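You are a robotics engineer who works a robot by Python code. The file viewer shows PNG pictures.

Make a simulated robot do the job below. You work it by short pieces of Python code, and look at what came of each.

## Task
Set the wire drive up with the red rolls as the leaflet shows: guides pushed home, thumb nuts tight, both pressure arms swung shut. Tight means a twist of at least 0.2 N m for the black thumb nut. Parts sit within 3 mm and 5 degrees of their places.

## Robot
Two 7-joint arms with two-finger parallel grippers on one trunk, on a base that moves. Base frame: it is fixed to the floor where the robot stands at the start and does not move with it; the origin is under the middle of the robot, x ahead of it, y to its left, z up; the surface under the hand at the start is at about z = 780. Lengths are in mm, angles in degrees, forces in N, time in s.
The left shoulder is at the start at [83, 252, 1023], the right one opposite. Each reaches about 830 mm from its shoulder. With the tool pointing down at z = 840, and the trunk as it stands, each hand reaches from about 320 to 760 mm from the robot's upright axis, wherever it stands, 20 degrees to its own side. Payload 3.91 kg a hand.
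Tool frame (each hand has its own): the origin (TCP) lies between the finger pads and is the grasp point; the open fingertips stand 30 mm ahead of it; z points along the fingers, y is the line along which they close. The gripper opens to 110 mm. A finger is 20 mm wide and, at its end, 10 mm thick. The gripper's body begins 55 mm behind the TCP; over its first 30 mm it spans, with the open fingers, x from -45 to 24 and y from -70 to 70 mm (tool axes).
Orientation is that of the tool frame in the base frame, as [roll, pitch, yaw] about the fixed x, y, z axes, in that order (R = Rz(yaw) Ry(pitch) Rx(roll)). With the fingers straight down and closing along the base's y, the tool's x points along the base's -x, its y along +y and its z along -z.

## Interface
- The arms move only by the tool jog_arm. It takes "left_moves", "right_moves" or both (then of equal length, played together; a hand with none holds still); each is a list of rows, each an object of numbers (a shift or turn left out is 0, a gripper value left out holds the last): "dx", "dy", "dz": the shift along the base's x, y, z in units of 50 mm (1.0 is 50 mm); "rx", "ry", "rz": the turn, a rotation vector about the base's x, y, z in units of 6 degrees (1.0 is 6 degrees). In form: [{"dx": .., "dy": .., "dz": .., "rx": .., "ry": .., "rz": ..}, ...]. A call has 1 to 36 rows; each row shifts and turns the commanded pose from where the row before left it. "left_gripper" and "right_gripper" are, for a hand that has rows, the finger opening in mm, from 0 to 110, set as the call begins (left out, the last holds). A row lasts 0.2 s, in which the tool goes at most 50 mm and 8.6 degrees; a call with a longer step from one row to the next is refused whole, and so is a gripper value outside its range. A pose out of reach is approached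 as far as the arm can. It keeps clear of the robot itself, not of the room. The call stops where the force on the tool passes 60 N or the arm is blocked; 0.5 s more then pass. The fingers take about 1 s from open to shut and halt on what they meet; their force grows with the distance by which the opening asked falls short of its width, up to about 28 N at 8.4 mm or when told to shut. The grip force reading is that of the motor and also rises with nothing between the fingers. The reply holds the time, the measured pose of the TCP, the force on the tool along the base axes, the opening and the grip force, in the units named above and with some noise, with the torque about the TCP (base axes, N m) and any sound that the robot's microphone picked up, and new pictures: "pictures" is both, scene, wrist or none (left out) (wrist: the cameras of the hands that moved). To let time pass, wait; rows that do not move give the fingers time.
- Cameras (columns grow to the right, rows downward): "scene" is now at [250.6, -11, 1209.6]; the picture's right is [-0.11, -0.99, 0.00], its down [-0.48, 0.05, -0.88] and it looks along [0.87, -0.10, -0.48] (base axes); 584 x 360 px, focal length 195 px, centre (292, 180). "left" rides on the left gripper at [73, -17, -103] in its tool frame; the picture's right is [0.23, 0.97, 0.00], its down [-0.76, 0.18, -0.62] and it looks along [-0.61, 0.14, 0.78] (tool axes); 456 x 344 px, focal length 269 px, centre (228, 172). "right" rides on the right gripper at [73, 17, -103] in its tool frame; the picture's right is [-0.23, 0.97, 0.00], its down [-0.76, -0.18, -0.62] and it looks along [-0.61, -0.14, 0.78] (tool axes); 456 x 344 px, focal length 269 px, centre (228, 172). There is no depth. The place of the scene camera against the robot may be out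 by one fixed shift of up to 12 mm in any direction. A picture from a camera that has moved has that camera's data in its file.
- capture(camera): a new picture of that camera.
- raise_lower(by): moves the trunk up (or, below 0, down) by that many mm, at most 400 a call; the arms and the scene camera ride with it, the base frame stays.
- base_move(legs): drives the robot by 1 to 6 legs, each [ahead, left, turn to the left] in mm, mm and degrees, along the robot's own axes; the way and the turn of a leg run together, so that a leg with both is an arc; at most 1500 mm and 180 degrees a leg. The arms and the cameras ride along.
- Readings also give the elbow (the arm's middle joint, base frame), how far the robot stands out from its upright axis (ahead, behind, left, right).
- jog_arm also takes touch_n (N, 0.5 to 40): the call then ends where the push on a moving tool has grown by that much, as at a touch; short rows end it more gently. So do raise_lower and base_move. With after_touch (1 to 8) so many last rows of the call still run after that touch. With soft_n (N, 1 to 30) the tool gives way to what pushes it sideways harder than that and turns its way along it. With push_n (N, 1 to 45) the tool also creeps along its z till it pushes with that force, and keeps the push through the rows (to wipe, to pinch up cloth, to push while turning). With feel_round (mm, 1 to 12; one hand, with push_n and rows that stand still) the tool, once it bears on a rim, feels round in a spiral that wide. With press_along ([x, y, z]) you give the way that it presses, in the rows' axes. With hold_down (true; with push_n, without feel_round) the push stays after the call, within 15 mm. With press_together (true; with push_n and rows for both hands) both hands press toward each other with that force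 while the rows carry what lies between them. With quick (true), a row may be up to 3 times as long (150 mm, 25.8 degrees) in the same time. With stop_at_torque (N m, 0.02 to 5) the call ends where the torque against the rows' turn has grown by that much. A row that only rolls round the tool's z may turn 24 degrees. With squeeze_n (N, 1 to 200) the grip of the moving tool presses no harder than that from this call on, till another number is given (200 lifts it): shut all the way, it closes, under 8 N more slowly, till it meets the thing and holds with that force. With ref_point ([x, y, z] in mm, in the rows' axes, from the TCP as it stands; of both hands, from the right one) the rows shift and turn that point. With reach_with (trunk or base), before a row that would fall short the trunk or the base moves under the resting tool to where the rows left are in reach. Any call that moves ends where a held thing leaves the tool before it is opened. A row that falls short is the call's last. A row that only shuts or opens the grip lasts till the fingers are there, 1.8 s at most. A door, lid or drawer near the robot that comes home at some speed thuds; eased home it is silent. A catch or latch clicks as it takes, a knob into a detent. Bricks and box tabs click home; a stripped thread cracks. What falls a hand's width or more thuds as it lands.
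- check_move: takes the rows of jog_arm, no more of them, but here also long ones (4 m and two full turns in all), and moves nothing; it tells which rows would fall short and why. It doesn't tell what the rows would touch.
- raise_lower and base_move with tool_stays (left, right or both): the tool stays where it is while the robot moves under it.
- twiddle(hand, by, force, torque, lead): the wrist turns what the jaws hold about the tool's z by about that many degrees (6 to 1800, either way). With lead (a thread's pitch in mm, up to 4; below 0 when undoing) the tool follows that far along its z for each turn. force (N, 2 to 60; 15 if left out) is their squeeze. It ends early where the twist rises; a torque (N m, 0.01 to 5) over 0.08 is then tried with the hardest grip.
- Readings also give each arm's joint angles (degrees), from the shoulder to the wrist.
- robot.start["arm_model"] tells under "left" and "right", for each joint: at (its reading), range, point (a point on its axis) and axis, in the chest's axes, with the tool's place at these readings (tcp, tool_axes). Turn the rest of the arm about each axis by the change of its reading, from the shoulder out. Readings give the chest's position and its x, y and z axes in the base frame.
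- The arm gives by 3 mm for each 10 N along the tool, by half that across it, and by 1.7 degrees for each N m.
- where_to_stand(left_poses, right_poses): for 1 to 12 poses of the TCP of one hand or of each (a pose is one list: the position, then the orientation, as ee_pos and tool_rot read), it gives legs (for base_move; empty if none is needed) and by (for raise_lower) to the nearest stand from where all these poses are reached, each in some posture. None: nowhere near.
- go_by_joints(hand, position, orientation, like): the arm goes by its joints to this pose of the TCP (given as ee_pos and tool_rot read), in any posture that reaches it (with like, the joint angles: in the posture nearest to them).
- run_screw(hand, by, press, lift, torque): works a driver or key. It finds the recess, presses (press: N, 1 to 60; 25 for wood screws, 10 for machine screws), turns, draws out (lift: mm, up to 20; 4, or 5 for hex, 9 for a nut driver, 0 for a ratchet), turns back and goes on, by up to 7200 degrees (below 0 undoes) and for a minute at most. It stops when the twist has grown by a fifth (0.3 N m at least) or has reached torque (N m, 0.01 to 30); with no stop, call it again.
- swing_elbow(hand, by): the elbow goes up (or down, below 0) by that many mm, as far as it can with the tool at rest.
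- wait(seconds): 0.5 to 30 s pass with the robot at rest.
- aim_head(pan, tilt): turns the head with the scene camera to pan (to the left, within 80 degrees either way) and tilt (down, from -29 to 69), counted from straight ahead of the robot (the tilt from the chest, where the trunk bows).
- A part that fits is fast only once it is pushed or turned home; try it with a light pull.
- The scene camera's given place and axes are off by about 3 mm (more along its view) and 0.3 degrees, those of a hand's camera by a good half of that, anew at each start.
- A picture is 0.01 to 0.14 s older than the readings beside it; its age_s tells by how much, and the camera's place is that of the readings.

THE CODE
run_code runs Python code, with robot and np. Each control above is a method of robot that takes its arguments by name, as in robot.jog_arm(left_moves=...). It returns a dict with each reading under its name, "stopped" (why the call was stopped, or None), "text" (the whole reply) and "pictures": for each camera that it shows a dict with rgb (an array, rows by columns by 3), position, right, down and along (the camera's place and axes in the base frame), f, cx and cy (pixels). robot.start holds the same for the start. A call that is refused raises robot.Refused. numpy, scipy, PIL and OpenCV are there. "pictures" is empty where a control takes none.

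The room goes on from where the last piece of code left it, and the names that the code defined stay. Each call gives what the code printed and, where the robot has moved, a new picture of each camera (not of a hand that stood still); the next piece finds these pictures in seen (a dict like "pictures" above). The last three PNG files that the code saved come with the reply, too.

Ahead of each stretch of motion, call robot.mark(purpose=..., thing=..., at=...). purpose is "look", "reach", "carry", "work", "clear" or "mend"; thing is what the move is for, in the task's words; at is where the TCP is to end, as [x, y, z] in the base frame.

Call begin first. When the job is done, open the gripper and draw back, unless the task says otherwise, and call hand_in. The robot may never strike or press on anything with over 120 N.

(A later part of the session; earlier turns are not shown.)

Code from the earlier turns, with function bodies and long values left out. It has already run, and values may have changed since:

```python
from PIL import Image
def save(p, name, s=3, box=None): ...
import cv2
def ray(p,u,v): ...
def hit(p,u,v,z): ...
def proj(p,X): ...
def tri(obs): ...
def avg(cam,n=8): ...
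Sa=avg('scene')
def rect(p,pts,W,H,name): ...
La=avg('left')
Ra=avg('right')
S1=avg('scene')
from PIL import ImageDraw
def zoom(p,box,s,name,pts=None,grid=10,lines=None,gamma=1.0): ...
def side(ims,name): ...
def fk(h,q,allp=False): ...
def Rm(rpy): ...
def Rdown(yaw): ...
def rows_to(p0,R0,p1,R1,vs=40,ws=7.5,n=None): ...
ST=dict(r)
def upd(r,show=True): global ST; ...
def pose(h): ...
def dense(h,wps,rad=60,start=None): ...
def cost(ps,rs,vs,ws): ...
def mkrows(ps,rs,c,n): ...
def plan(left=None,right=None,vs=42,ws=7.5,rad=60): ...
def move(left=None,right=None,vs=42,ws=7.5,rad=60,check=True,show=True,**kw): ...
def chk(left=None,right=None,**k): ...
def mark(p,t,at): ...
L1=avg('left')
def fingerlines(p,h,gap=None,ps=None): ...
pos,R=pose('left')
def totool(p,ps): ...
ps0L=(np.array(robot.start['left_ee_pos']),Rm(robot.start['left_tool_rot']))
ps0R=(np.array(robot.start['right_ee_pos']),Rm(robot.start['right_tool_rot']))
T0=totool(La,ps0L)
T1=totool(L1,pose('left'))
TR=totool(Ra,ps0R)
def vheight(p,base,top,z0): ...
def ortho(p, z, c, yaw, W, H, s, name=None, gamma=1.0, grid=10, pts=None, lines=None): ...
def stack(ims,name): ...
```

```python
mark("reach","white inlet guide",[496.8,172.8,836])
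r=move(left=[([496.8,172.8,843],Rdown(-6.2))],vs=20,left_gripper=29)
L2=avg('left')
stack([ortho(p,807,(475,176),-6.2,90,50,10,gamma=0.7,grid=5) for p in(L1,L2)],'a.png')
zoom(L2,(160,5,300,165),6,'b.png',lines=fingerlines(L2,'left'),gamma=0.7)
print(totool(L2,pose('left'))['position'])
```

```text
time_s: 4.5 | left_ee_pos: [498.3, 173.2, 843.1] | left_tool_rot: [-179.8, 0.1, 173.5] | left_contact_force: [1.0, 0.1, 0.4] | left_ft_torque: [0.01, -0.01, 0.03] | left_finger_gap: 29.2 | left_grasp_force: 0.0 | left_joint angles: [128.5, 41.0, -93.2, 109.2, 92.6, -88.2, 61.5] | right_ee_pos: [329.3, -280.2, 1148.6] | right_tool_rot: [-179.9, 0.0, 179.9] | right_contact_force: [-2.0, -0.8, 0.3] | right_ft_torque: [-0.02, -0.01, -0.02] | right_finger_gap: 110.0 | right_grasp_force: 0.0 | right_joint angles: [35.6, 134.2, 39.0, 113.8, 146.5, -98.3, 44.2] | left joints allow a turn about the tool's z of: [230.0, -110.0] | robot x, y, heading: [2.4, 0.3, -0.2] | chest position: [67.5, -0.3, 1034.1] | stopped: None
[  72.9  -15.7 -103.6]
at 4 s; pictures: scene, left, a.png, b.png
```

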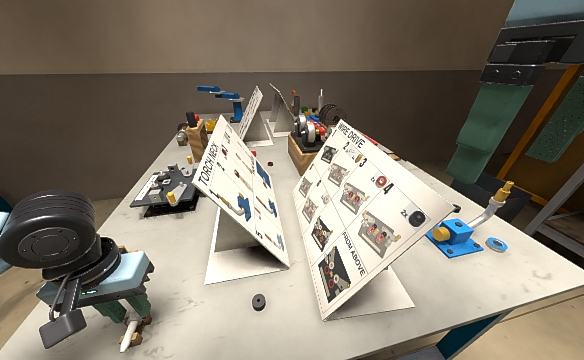

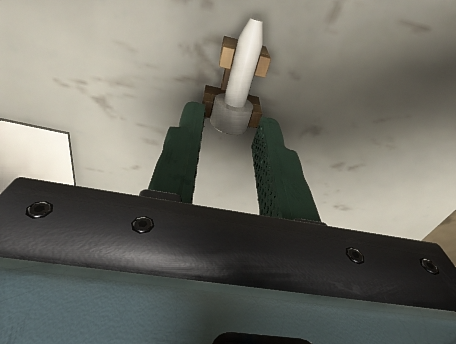

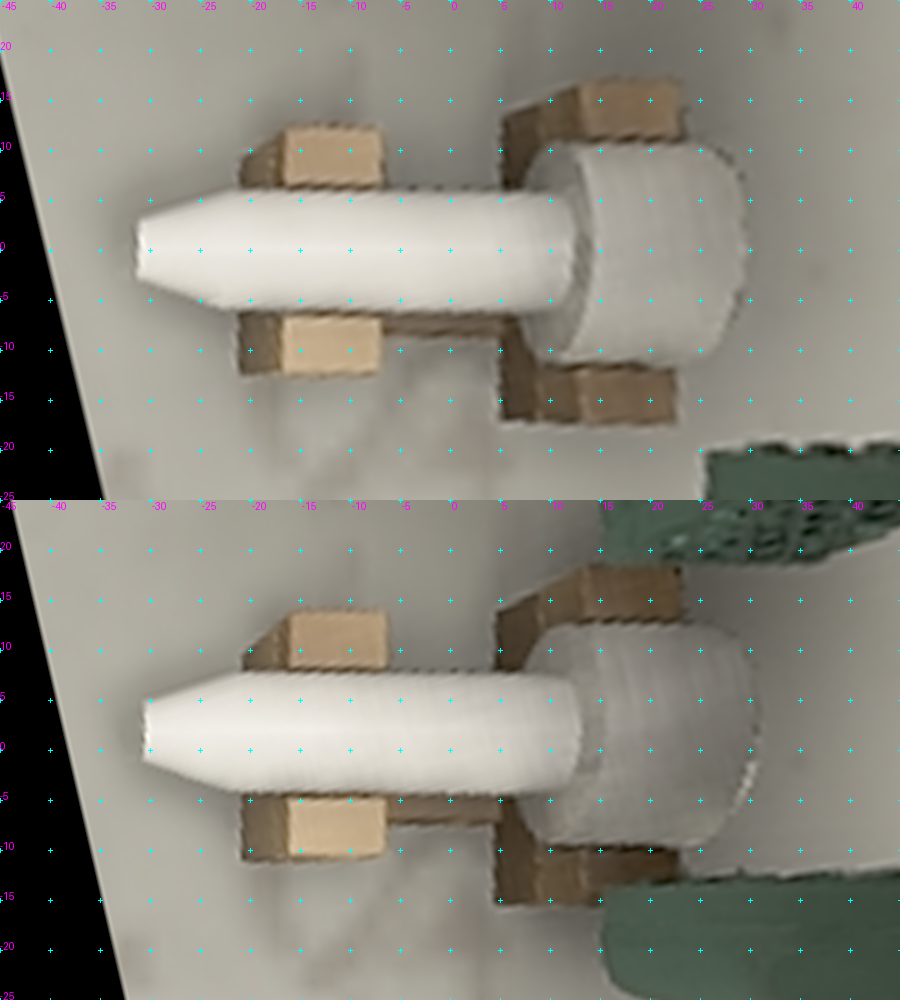

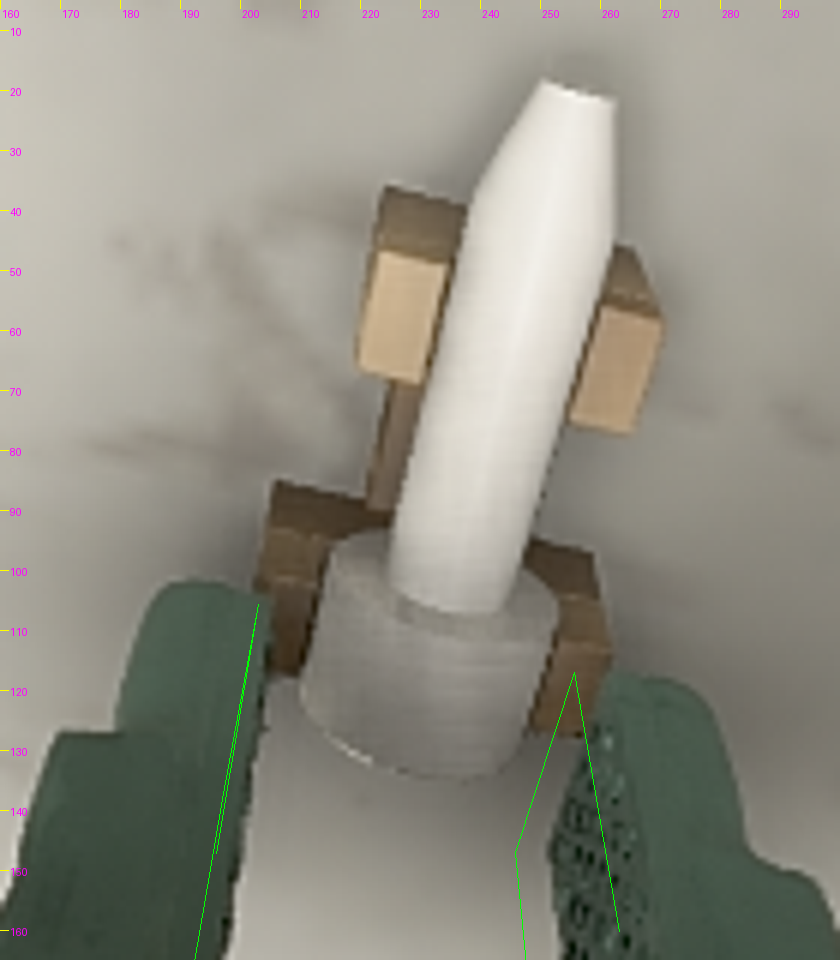

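```python
for i in range(3):
    c=robot.capture(camera='left');p=c['pictures']['left']
    print({k:v for k,v in c.items() if k!='pictures'} if i==0 else '', p['position'],[np.round(p[k],4).tolist() for k in['right','down','along']])
T2=totool(L2,pose('left'))
for T in(T0,T1,T2,TR): print(T['position'],[np.round(T[k],4).tolist() for k in['right','down','along']])
for T in (T0,T1,T2):
    print([hit(T,u,v,30) for u,v in[(126,88),(330,131.8),(191.2,101.8),(274.3,119.8),(204.8,105),(261.3,117.5)]])
```

```text
{'stopped': None, 'text': 'taken', 'taken': ''} [423.9 166.2 946.6] [[-0.1167, 0.9932, -0.0042], [0.7754, 0.0938, 0.6245], [0.6205, 0.0697, -0.7811]]
 [423.9 166.2 946.6] [[-0.1167, 0.9932, -0.0042], [0.7754, 0.0938, 0.6245], [0.6205, 0.0697, -0.7811]]
 [423.9 166.2 946.6] [[-0.1167, 0.9932, -0.0042], [0.7754, 0.0938, 0.6245], [0.6205, 0.0697, -0.7811]]
[  72.7  -15.3 -103.7] [[0.2284, 0.9736, -0.0003], [-0.7601, 0.1782, -0.6248], [-0.6084, 0.1429, 0.7807]]
[  72.3  -16.4 -103.7] [[0.2254, 0.9742, 0.0024], [-0.7615, 0.1778, -0.6232], [-0.6076, 0.1386, 0.782]]
[  72.9  -15.7 -103.6] [[0.2284, 0.9736, 0.0004], [-0.7609, 0.1788, -0.6238], [-0.6073, 0.1422, 0.7817]]
[  71.6   16.8 -104. ] [[-0.2251, 0.9743, -0.001], [-0.7611, -0.1765, -0.6241], [-0.6082, -0.1397, 0.7813]]
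[array([ 10.1, -54. ,  30. ]), array([10.3, 59. , 30. ]), array([ 10.2, -20.5,  30. ]), array([10.3, 25.6, 30. ]), array([ 10.1, -13.3,  30. ]), array([10. , 18.2, 30. ])]
[array([ 10. , -55.7,  30. ]), array([10.1, 57.2, 30. ]), array([ 10.1, -22.2,  30. ]), array([10.1, 23.9, 30. ]), array([ 10. , -14.9,  30. ]), array([ 9.8, 16.5, 30. ])]
[array([ 10.6, -54.5,  30. ]), array([10.9, 58.3, 30. ]), array([ 10.8, -21.1,  30. ]), array([10.8, 25. , 30. ]), array([ 10.6, -13.8,  30. ]), array([10.5, 17.6, 30. ])]
at 4 s; pictures: none, as the robot has not moved
```

```python
p=robot.capture(camera='right')['pictures']['right'];print(p['position'],[np.round(p[k],4).tolist() for k in['right','down','along']])
print(Ra['position'],[np.round(Ra[k],4).tolist() for k in['right','down','along']])
p=seen.get('left');print(p and (p['position'],p['right']))
r=upd(robot.wait(seconds=0.5))
p=robot.capture(camera='left')['pictures']['left'];print(p['position'],[np.round(p[k],4).tolist() for k in['right','down','along']])
T=totool(p,pose('left'));print(T['position'],[np.round(T[k],4).tolist() for k in['right','down','along']])
p=robot.capture(camera='right')['pictures']['right'];print(p['position'],[np.round(p[k],4).tolist() for k in['right','down','along']])
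```

```text
[ 257.7 -263.1 1252.6] [[0.2268, 0.9739, -0.0007], [0.7609, -0.1767, 0.6243], [0.6079, -0.1421, -0.7811]]
[ 257.5 -263.1 1252.6] [[0.2268, 0.9739, -0.0007], [0.7608, -0.1767, 0.6244], [0.608, -0.1421, -0.7811]]
(array([423.9, 166.2, 946.6]), array([-0.1,  1. , -0. ]))
time_s: 5.0 | left_ee_pos: [498.2, 173.3, 843.4] | left_tool_rot: [-179.7, 0.1, 173.5] | left_contact_force: [0.7, 0.2, 0.3] | left_mean force: [0.04, 0.65, -0.07] | left_ft_torque: [-0.01, 0.02, -0.03] | left_finger_gap: 29.2 | left_grasp_force: 0.0 | left_joint angles: [128.5, 41.0, -93.2, 109.2, 92.6, -88.2, 61.6] | right_ee_pos: [329.1, -280.2, 1148.6] | right_tool_rot: [-179.9, 0.0, 179.9] | right_contact_force: [0.6, 0.2, -0.5] | right_mean force: [0.47, -0.1, 0.0] | right_ft_torque: [0.02, -0.04, -0.04] | right_finger_gap: 110.0 | right_grasp_force: 0.0 | right_joint angles: [35.6, 134.2, 39.0, 113.8, 146.5, -98.3, 44.2] | robot x, y, heading: [2.4, 0.3, -0.2] | chest position: [67.3, -0.3, 1034.1] | stopped: None
[423.6 166.3 946.9] [[-0.1172, 0.9931, -0.005], [0.7747, 0.0946, 0.6252], [0.6213, 0.0695, -0.7805]]
[  73.1  -15.9 -103.5] [[0.2289, 0.9735, -0.0005], [-0.7601, 0.1784, -0.6248], [-0.6081, 0.1435, 0.7808]]
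[ 257.5 -263.1 1252.6] [[0.2268, 0.9739, -0.0006], [0.7608, -0.1767, 0.6244], [0.608, -0.1421, -0.7811]]
at 5 s; pictures: scene
```

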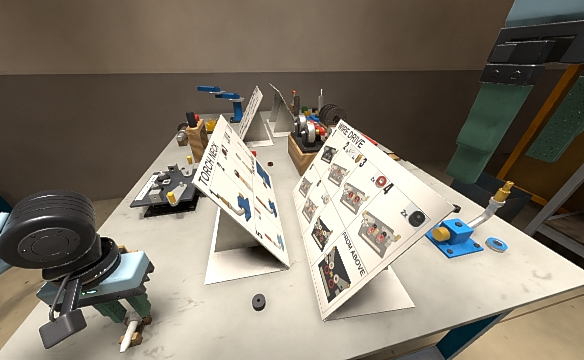

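```python
def mkcam(Ts,corners):
    M=np.mean([[T[k] for k in['right','down','along']] for T in Ts],0);U,_,Vt=np.linalg.svd(M);M=U@Vt
    c=dict(position=np.mean([T['position'] for T in Ts],0),right=M[0],down=M[1],along=M[2],f=268.6,cx=228.,cy=172.)
    fr=np.array([hit(c,u,v,30) for u,v in corners[0]]);bk=np.array([hit(c,u,v,30) for u,v in corners[1]])
    c['position']=c['position']-[(fr[:,0].mean()+bk[:,0].mean())/2,fr[:,1].mean(),0];return c
CAM={'left':mkcam([T0,T1,T2],([(126,88),(330,131.8),(191.2,101.8),(274.3,119.8),(204.8,105),(261.3,117.5)],[(316,158.5),(264,148)])),
     'right':mkcam([TR],([(133,135),(334.5,91)],[(145.5,161),(334.5,123)]))}
print(CAM['left']['position'],CAM['right']['position'])
def fix(p,h,ps=None):
    pos,R=ps or pose(h);q=dict(p);c=CAM[h];q['raw']={k:p[k] for k in['position','right','down','along']};q['position']=pos+R@c['position'];q['ps']=(pos,R);q['h']=h
    for k in['right','down','along']:q[k]=R@c[k]
    return q
def view(h,n=6): return fix(avg(h,n),h)
def tool(p): q=dict(CAM[p['h']]);q['rgb']=p['rgb'];return q
L2=view('left')
ortho(tool(L2),35,(15,0),0,90,50,12,'a.png',gamma=0.7,grid=5)
```

```text
[  71.8  -17.5 -103.6] [  74.6   14.8 -104. ]
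at 5 s; pictures: a.png
```

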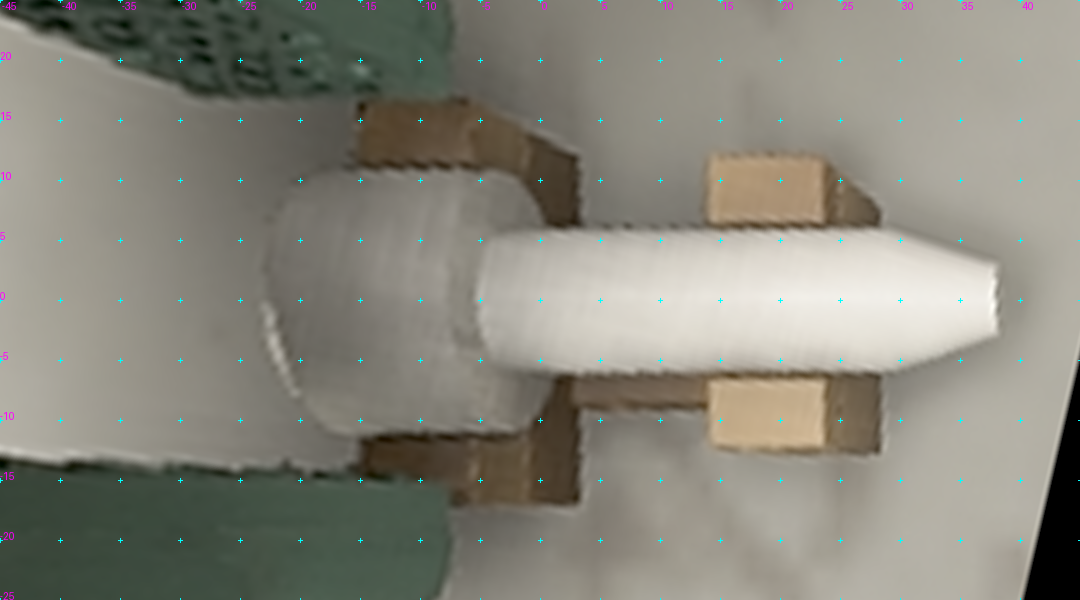

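```python
def rows(d=(0,0,0),n=1,w=(0,0,0)):
    return [dict(zip(['dx','dy','dz','rx','ry','rz'],map(float,list(np.array(d)/50/n)+list(np.array(w)/6/n)))) for i in range(n)]
def brief(r,h):
    upd(r,False)
    extra=[l for l in r['text'].split('\n') if not any(l.startswith(s) for s in('left_','right_','time_s','trunk','robot x','stands','chest','head pan'))]
    print(h,r['time_s'],'pos',r[h+'_ee_pos'],'rot',r[h+'_tool_rot'],'F',r[h+'_contact_force'],'mF',r.get(h+'_mean force'),'T',r[h+'_ft_torque'],'gap',r[h+'_finger_gap'],'grip',r[h+'_grasp_force'],'q',r[h+'_joint angles'],extra,'stopped:',r['stopped'])
    return r
def jog(h,rw,grip=None,**kw):
    if grip is not None:kw[h+'_gripper']=grip
    return brief(robot.jog_arm(**{h+'_moves':rw},**kw),h)
r=jog('left',rows((-1.2,0.1,-2.5),1)+rows((0,0,-9),10),touch_n=3)
L3=view('left');ortho(tool(L3),29,(15,0),0,90,50,12,'a.png',gamma=0.7,grid=5)
```

```text
left 7.8 pos [495.8, 173.2, 835.3] rot [-179.8, 0.1, 173.5] F [0.6, 0.3, 0.6] mF None T [-0.01, 0.0, -0.04] gap 29.2 grip 0.5 q [128.4, 40.9, -94.6, 109.4, 92.0, -86.8, 61.8] ["left joints allow a turn about the tool's z of: [230.0, -110.0]", "stopped in row 11 (left hand): the force on the tool changed by as much as was asked; the commanded pose now lies on the row's line, as far along as the tool got"] stopped: stopped in row 11 (left hand): the force on the tool changed by as much as was asked; the commanded pose now lies on the row's line, as far along as the tool got
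at 8 s; pictures: scene, left, a.png
```

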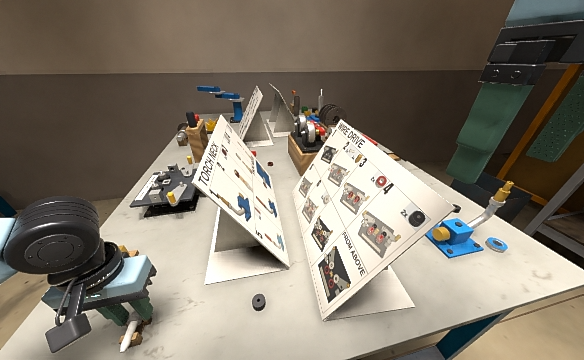

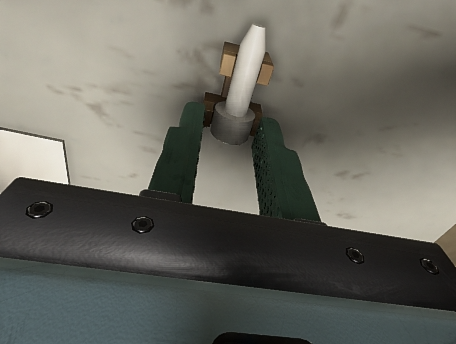

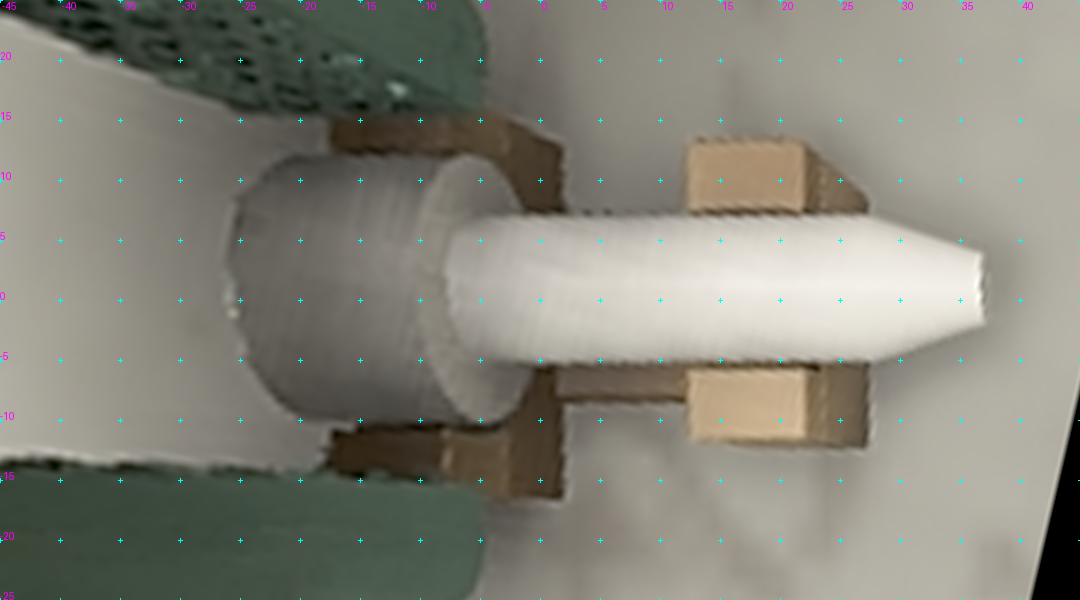

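```python
r=jog('left',rows((1.3,0.5,-0.8),1))
r=jog('left',rows(n=3),grip=0)
L3=view('left');ortho(tool(L3),28,(15,0),0,90,50,12,'a.png',gamma=0.7,grid=5)
```

```text
left 8.2 pos [496.8, 173.2, 835.2] rot [-179.7, 0.1, 173.5] F [-1.4, 0.7, 2.8] mF None T [0.09, 0.0, 0.03] gap 29.1 grip 0.1 q [128.3, 41.0, -94.6, 109.2, 92.0, -86.8, 61.5] ["left joints allow a turn about the tool's z of: [230.0, -110.0]"] stopped: None
left 9.2 pos [497.2, 173.7, 833.6] rot [-179.9, 0.2, 173.5] F [1.0, 1.1, 2.6] mF [0.04, 0.4, 2.64] T [0.04, -0.06, -0.01] gap 20.6 grip 28.3 q [128.3, 40.9, -94.6, 109.1, 91.9, -86.9, 61.5] ["left joints allow a turn about the tool's z of: [230.0, -110.0]"] stopped: None
at 9 s; pictures: scene, left, a.png
```

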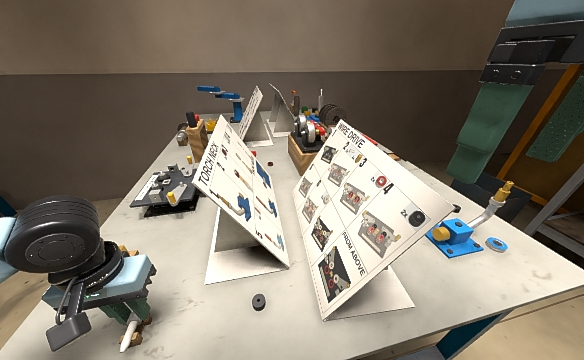

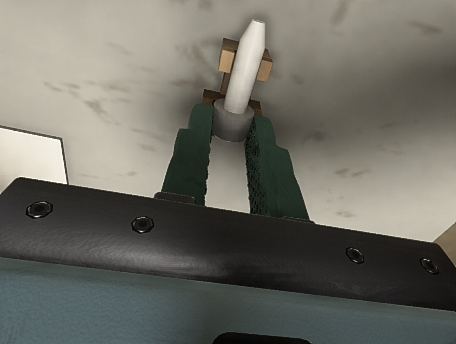

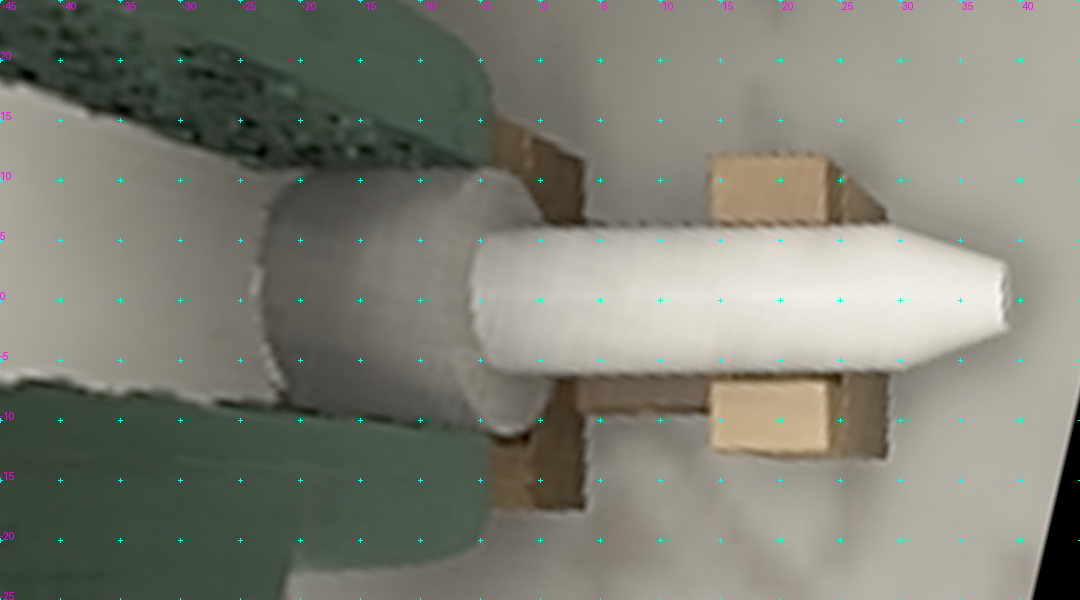

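```python
mark("carry","white inlet guide",[440,140,1000])
rw=plan(left=[([497,173.7,900],None),([440,140,990],None)],vs=35)['left_moves']
r=jog('left',rows((0,0,3),1)+rows((0,0,7),1)+rw)
L4=view('left');ortho(tool(L4),28,(15,0),0,90,50,10,'a.png',gamma=0.7,grid=5)
```

```text
left 11.4 pos [439.9, 140.2, 999.8] rot [-179.8, 0.2, 173.5] F [0.0, -1.0, -0.4] mF None T [-0.01, -0.01, 0.03] gap 20.6 grip 28.4 q [144.4, 36.9, -83.5, 112.0, 111.8, -100.4, 71.5] ["left joints allow a turn about the tool's z of: [240.0, -110.0]"] stopped: None
at 11 s; pictures: scene, left, a.png
```

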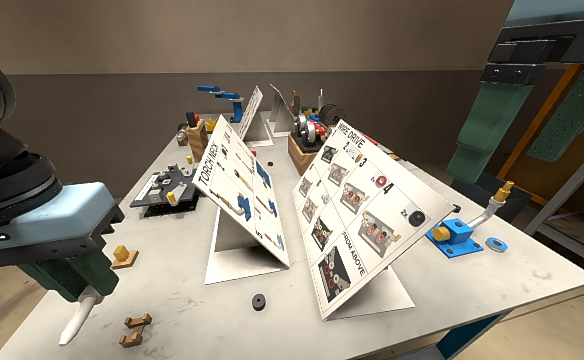

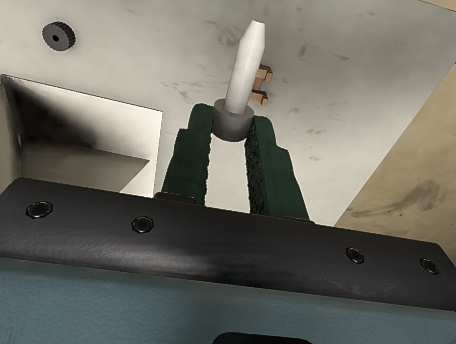

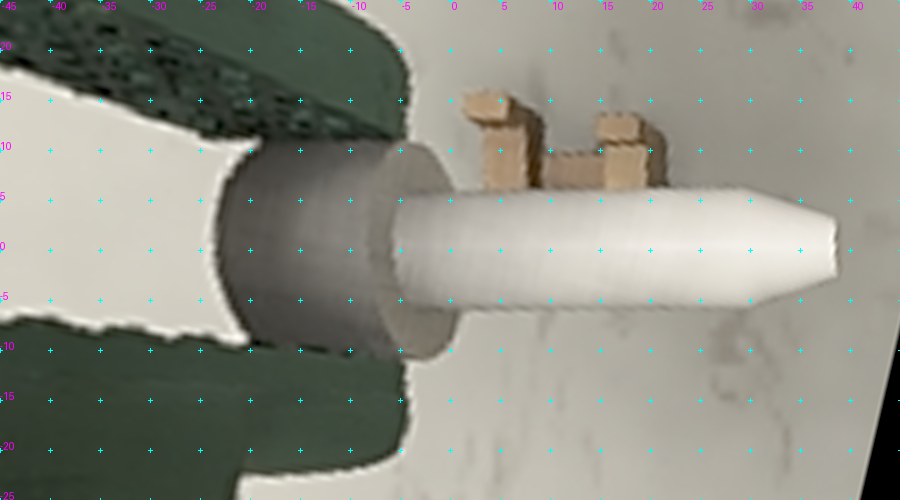

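```python
mark("look","way to the wire drive",pose('left')[0])
r=upd(robot.aim_head(pan=60,tilt=48),False);print(r['head pan, tilt'],r['text'][-80:])
S2=avg('scene',4)
ang=np.radians(-6.25);A=np.array([np.cos(ang),np.sin(ang),0]);B=np.array([-A[1],A[0],0]);O=np.array([384,405,0.]);Z=np.array([0,0,1.])
def W(a,b,z=0): return O+A*a+B*b+Z*z
def AB(p): d=np.array(p,float)-O;return np.array([d@A,d@B,d[2]])
pth=[W(-337,-444),W(-400,0)]+[W(-400*np.cos(t),400*np.sin(t)) for t in np.linspace(0,np.pi/2,8)]+[W(515,350)]
zoom(S2,(0,0,584,360),2.5,'a.png',grid=50,lines=[proj(S2,np.array(pth[2:]))])
```

```text
[59.9, 48.1] 0, -0.5666], [0.0, 1.0, 0.0], [0.5666, 0.0, 0.824]]
head pan, tilt: [59.9, 48.1]
at 13 s; pictures: scene, a.png
```

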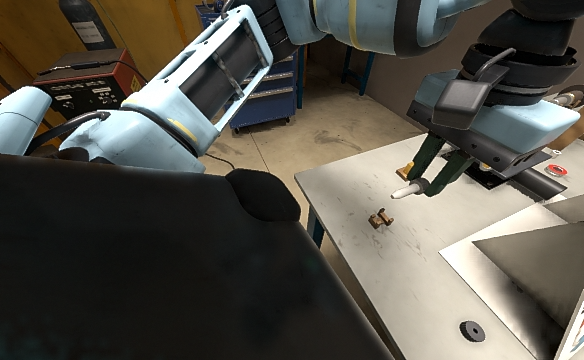

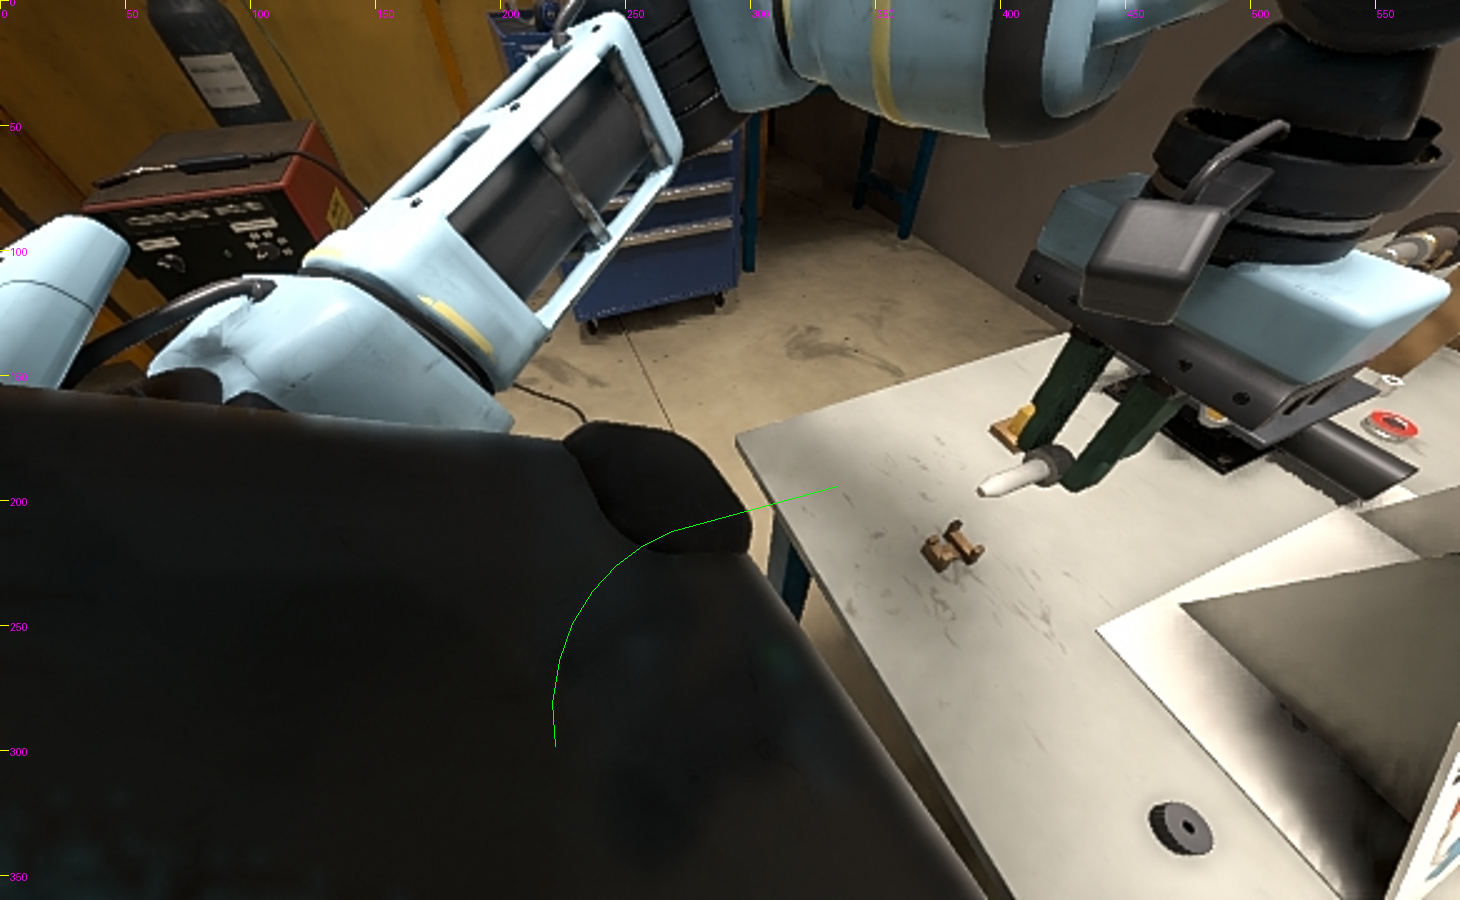

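```python
k=2.5
print('cabinet',AB(hit(S2,590/k,332/k,0)),AB(hit(S2,720/k,305/k,0)))
print('cable',AB(hit(S2,515/k,385/k,0)),AB(hit(S2,585/k,420/k,0)))
for z in(600,700,800):print('welder',z,AB(hit(S2,82/k,205/k,z)),AB(hit(S2,285/k,185/k,z)),AB(hit(S2,315/k,120/k,z)))
print('corner',AB(hit(S2,736/k,435/k,781)),'red',AB(hit(S2,1392/k,424/k,792)),AB(hit(S2,1390/k,380/k,792)))
print('leg',AB(hit(S2,795/k,600/k,500)))
zoom(S2,(0,0,320,200),5,'a.png',grid=50,gamma=0.6)
```

```text
cabinet [   8.6 1458.3    0. ] [ 584.1 1429.4    0. ]
cable [-322.1 1236.1    0. ] [-126.3  948.1    0. ]
welder 600 [-1283.   1768.1   600. ] [-765.5 1707.2  600. ] [-761.6 2470.5  600. ]
welder 700 [-1087.5  1401.6   700. ] [-659.6 1351.2  700. ] [-656.3 1982.3  700. ]
welder 800 [-891.9 1035.   800. ] [-553.6  995.2  800. ] [-551.1 1494.1  800. ]
corner [  5.8  -4.8 781. ] red [ 679.8 -295.7  792. ] [ 771.6 -253.2  792. ]
leg [  60.2 -100.9  500. ]
at 13 s; pictures: a.png
```

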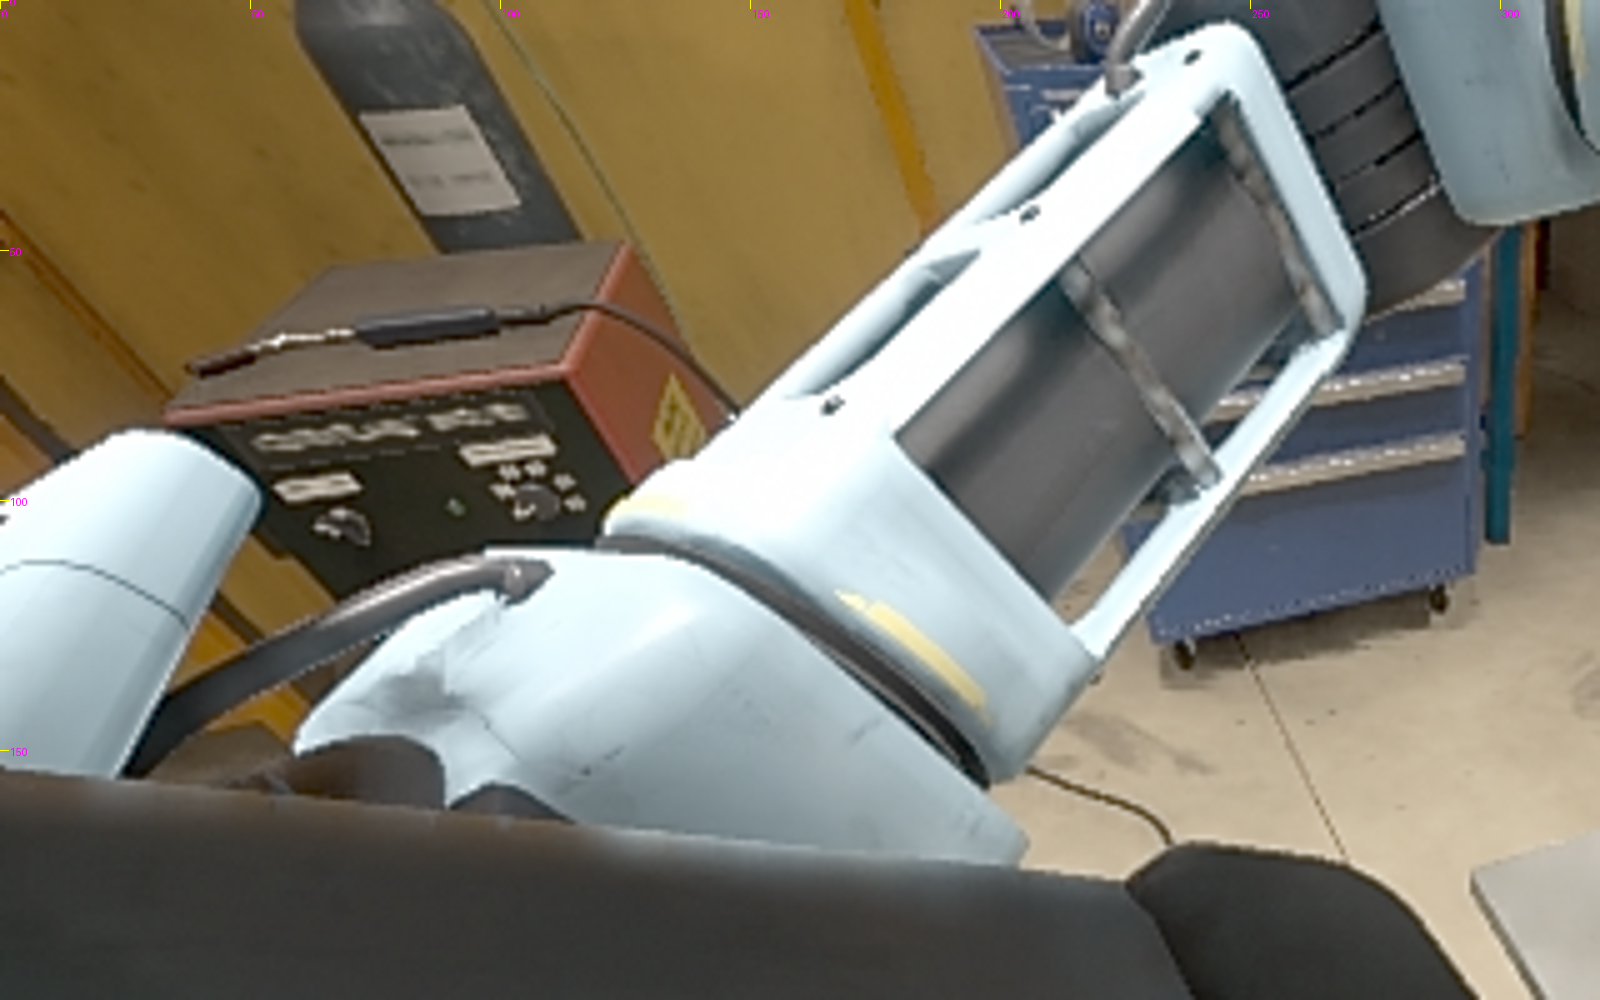

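```python
def base(): x,y,h=ST['robot x, y, heading'];return AB([x,y,0])[:2],h+6.25
def leg(p0,h0,p1,h1):
    # arc leg from (p0,h0) to (p1,h1), bench frame
    th=np.radians(h1-h0);d=np.array(p1,float)-np.array(p0);m=np.radians(h0)+th/2
    v=np.array([[np.cos(m),np.sin(m)],[-np.sin(m),np.cos(m)]])@d
    if abs(th)>1e-4:v*=(th/2)/np.sin(th/2)
    return [float(v[0]),float(v[1]),float(h1-h0)]
def legs(wps):
    p,h=base();o=[]
    for a,b,hh in wps:o.append(leg(p,h,(a,b),hh));p,h=(a,b),hh
    return o
def after(h,wp):
    p,hd=base();q=AB(pose(h)[0]);t=np.radians(wp[2]-hd);v=np.array([[np.cos(t),-np.sin(t)],[np.sin(t),np.cos(t)]])@(q[:2]-p)+wp[:2]
    return W(v[0],v[1],q[2])
wps=[(-390,0,0),(0,390,-90),(515,345,-90)]
print(legs(wps))
r=upd(robot.aim_head(pan=0,tilt=42),False)
mark("carry","white inlet guide",after('left',wps[-1]))
r=upd(robot.base_move(legs=legs(wps)));print(base())
S3=avg('scene');L5=view('left')
zoom(S3,(0,0,584,360),3,'a.png',grid=50);zoom(L5,(0,0,456,250),3.5,'b.png',grid=20)
```

```text
[[-31.24269243891083, 446.31508524731623, -6.05], [7.275571627145084e-14, 612.6105674500097, -90.0], [45.00000000000003, 515.0, 0.0]]
time_s: 29.7 | left_ee_pos: [1017.0, 249.2, 998.9] | left_tool_rot: [-179.8, 0.2, 78.1] | left_contact_force: [0.6, 0.2, -0.2] | left_ft_torque: [-0.03, -0.04, 0.02] | left_finger_gap: 20.6 | left_grasp_force: 28.2 | left_joint angles: [144.3, 36.9, -83.5, 111.9, 111.7, -100.4, 71.5] | right_ee_pos: [611.2, 400.8, 1147.4] | right_tool_rot: [-179.9, 0.0, 84.5] | right_contact_force: [-0.3, -0.4, 0.0] | right_ft_torque: [-0.03, -0.02, -0.01] | right_finger_gap: 110.0 | right_grasp_force: 0.1 | right_joint angles: [35.6, 134.2, 39.0, 113.7, 146.5, -98.4, 44.2] | robot x, y, heading: [919.4, 699.7, -95.4] | chest position: [913.3, 635.5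, 1033.5] | cut short: leg 2 | stopped: None
(array([500.1, 351.2]), -89.15)
at 30 s; pictures: scene, right, left, a.png, b.png
```

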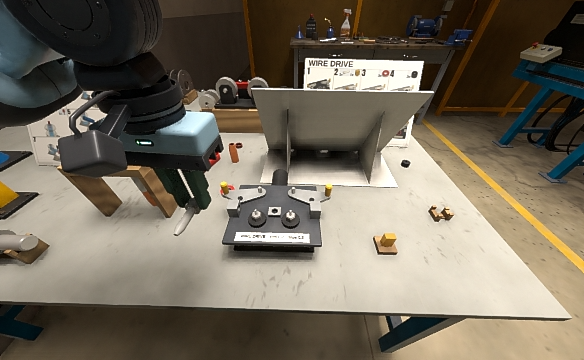

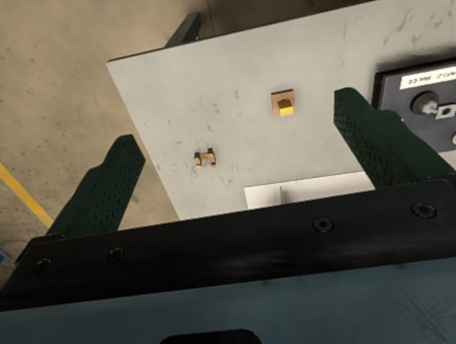

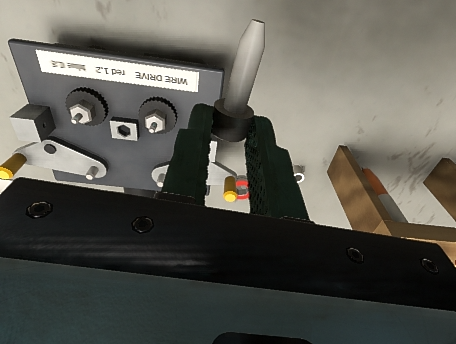

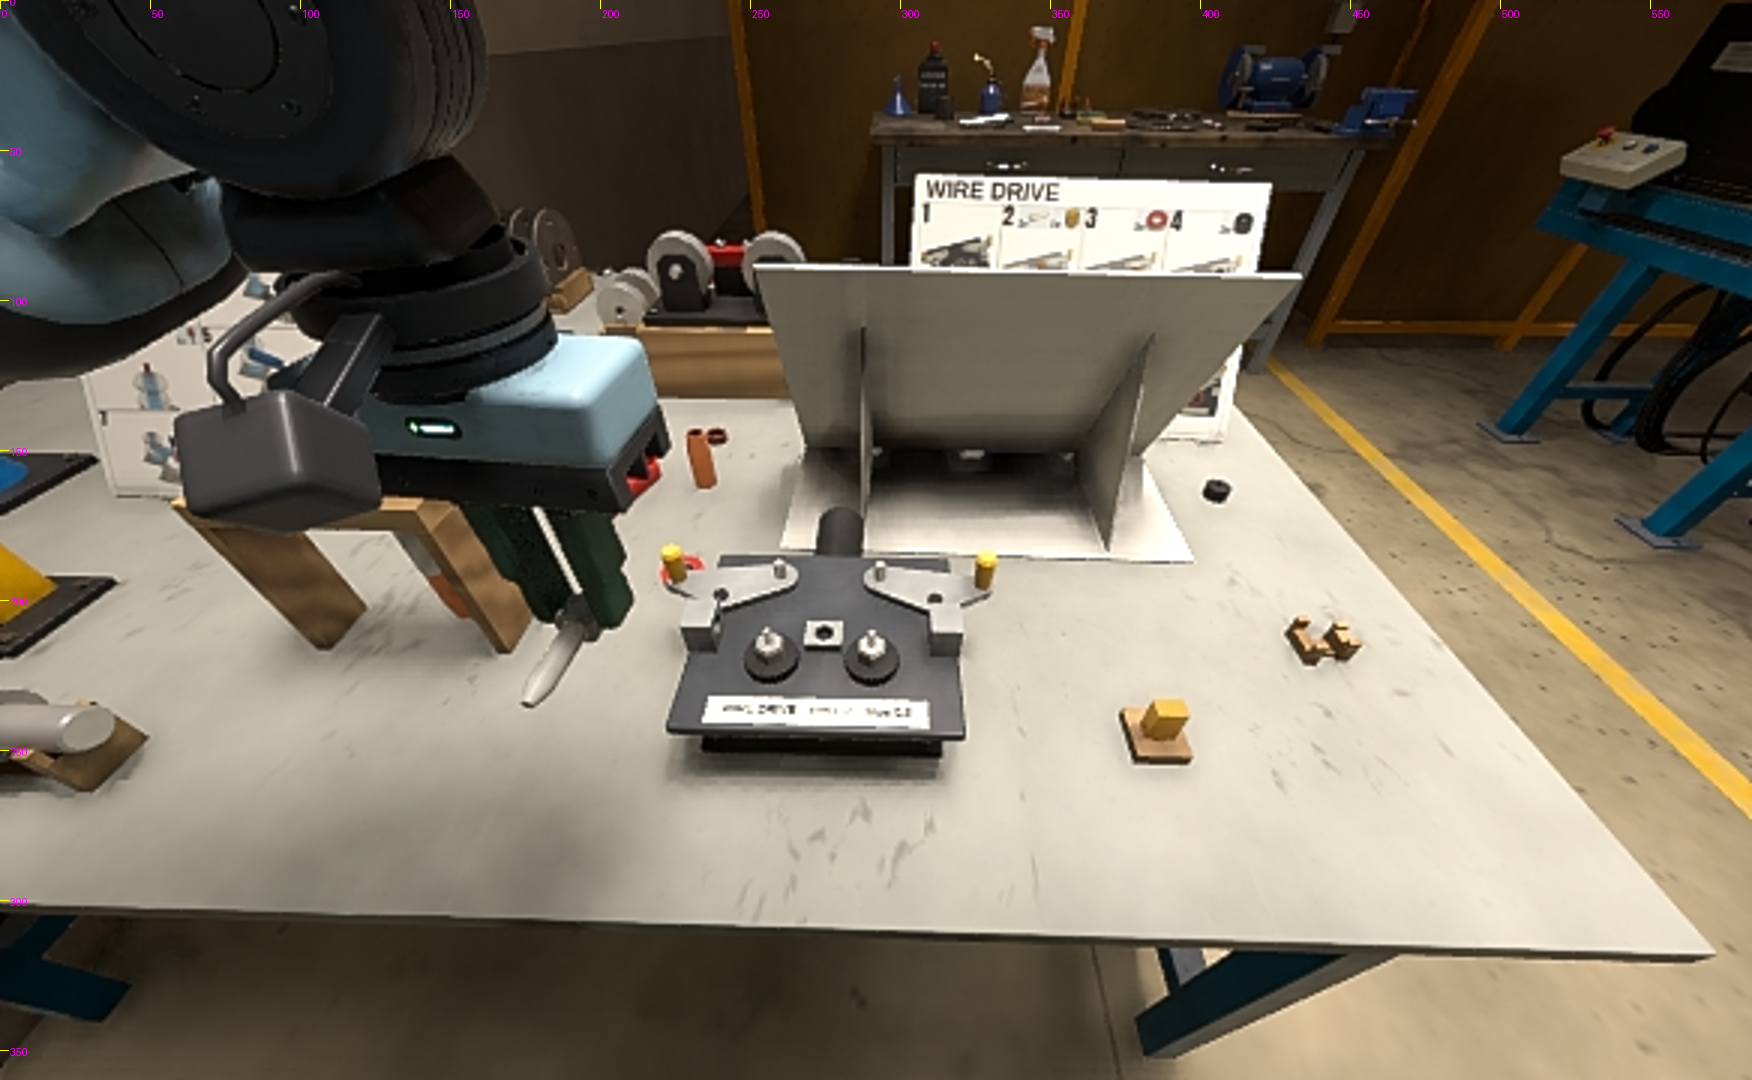

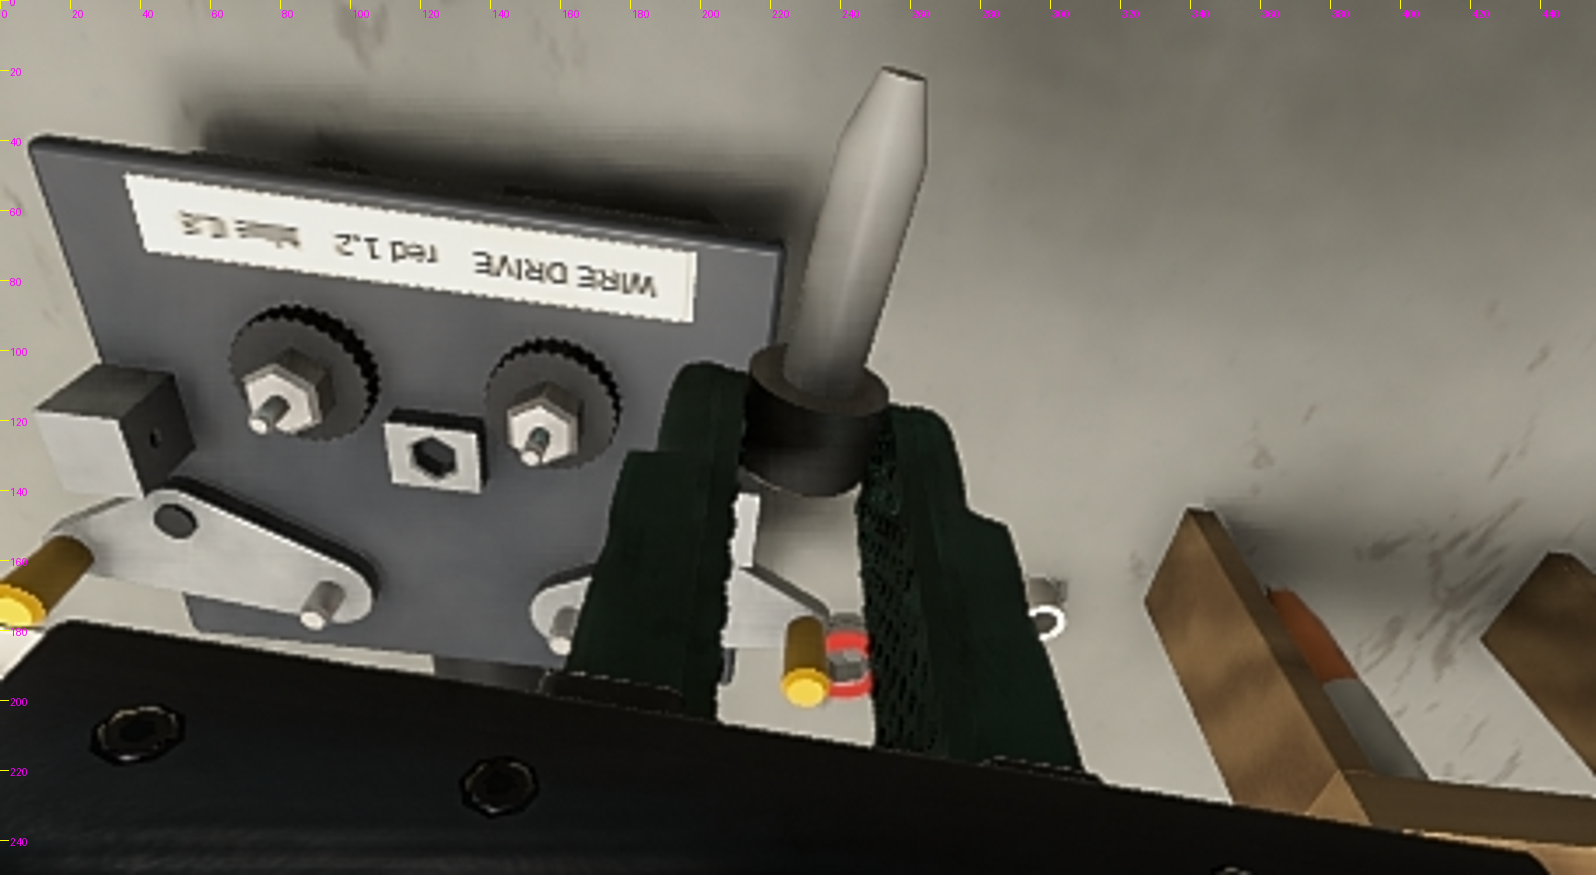

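```python
R1=view('right')
zoom(S3,(210,172,340,260),12,'a.png',grid=5)
zoom(L5,(0,80,190,200),9,'b.png',grid=5)
zoom(R1,(260,50,456,160),8,'c.png',grid=10)
```

```text
at 30 s; pictures: a.png, b.png, c.png
```

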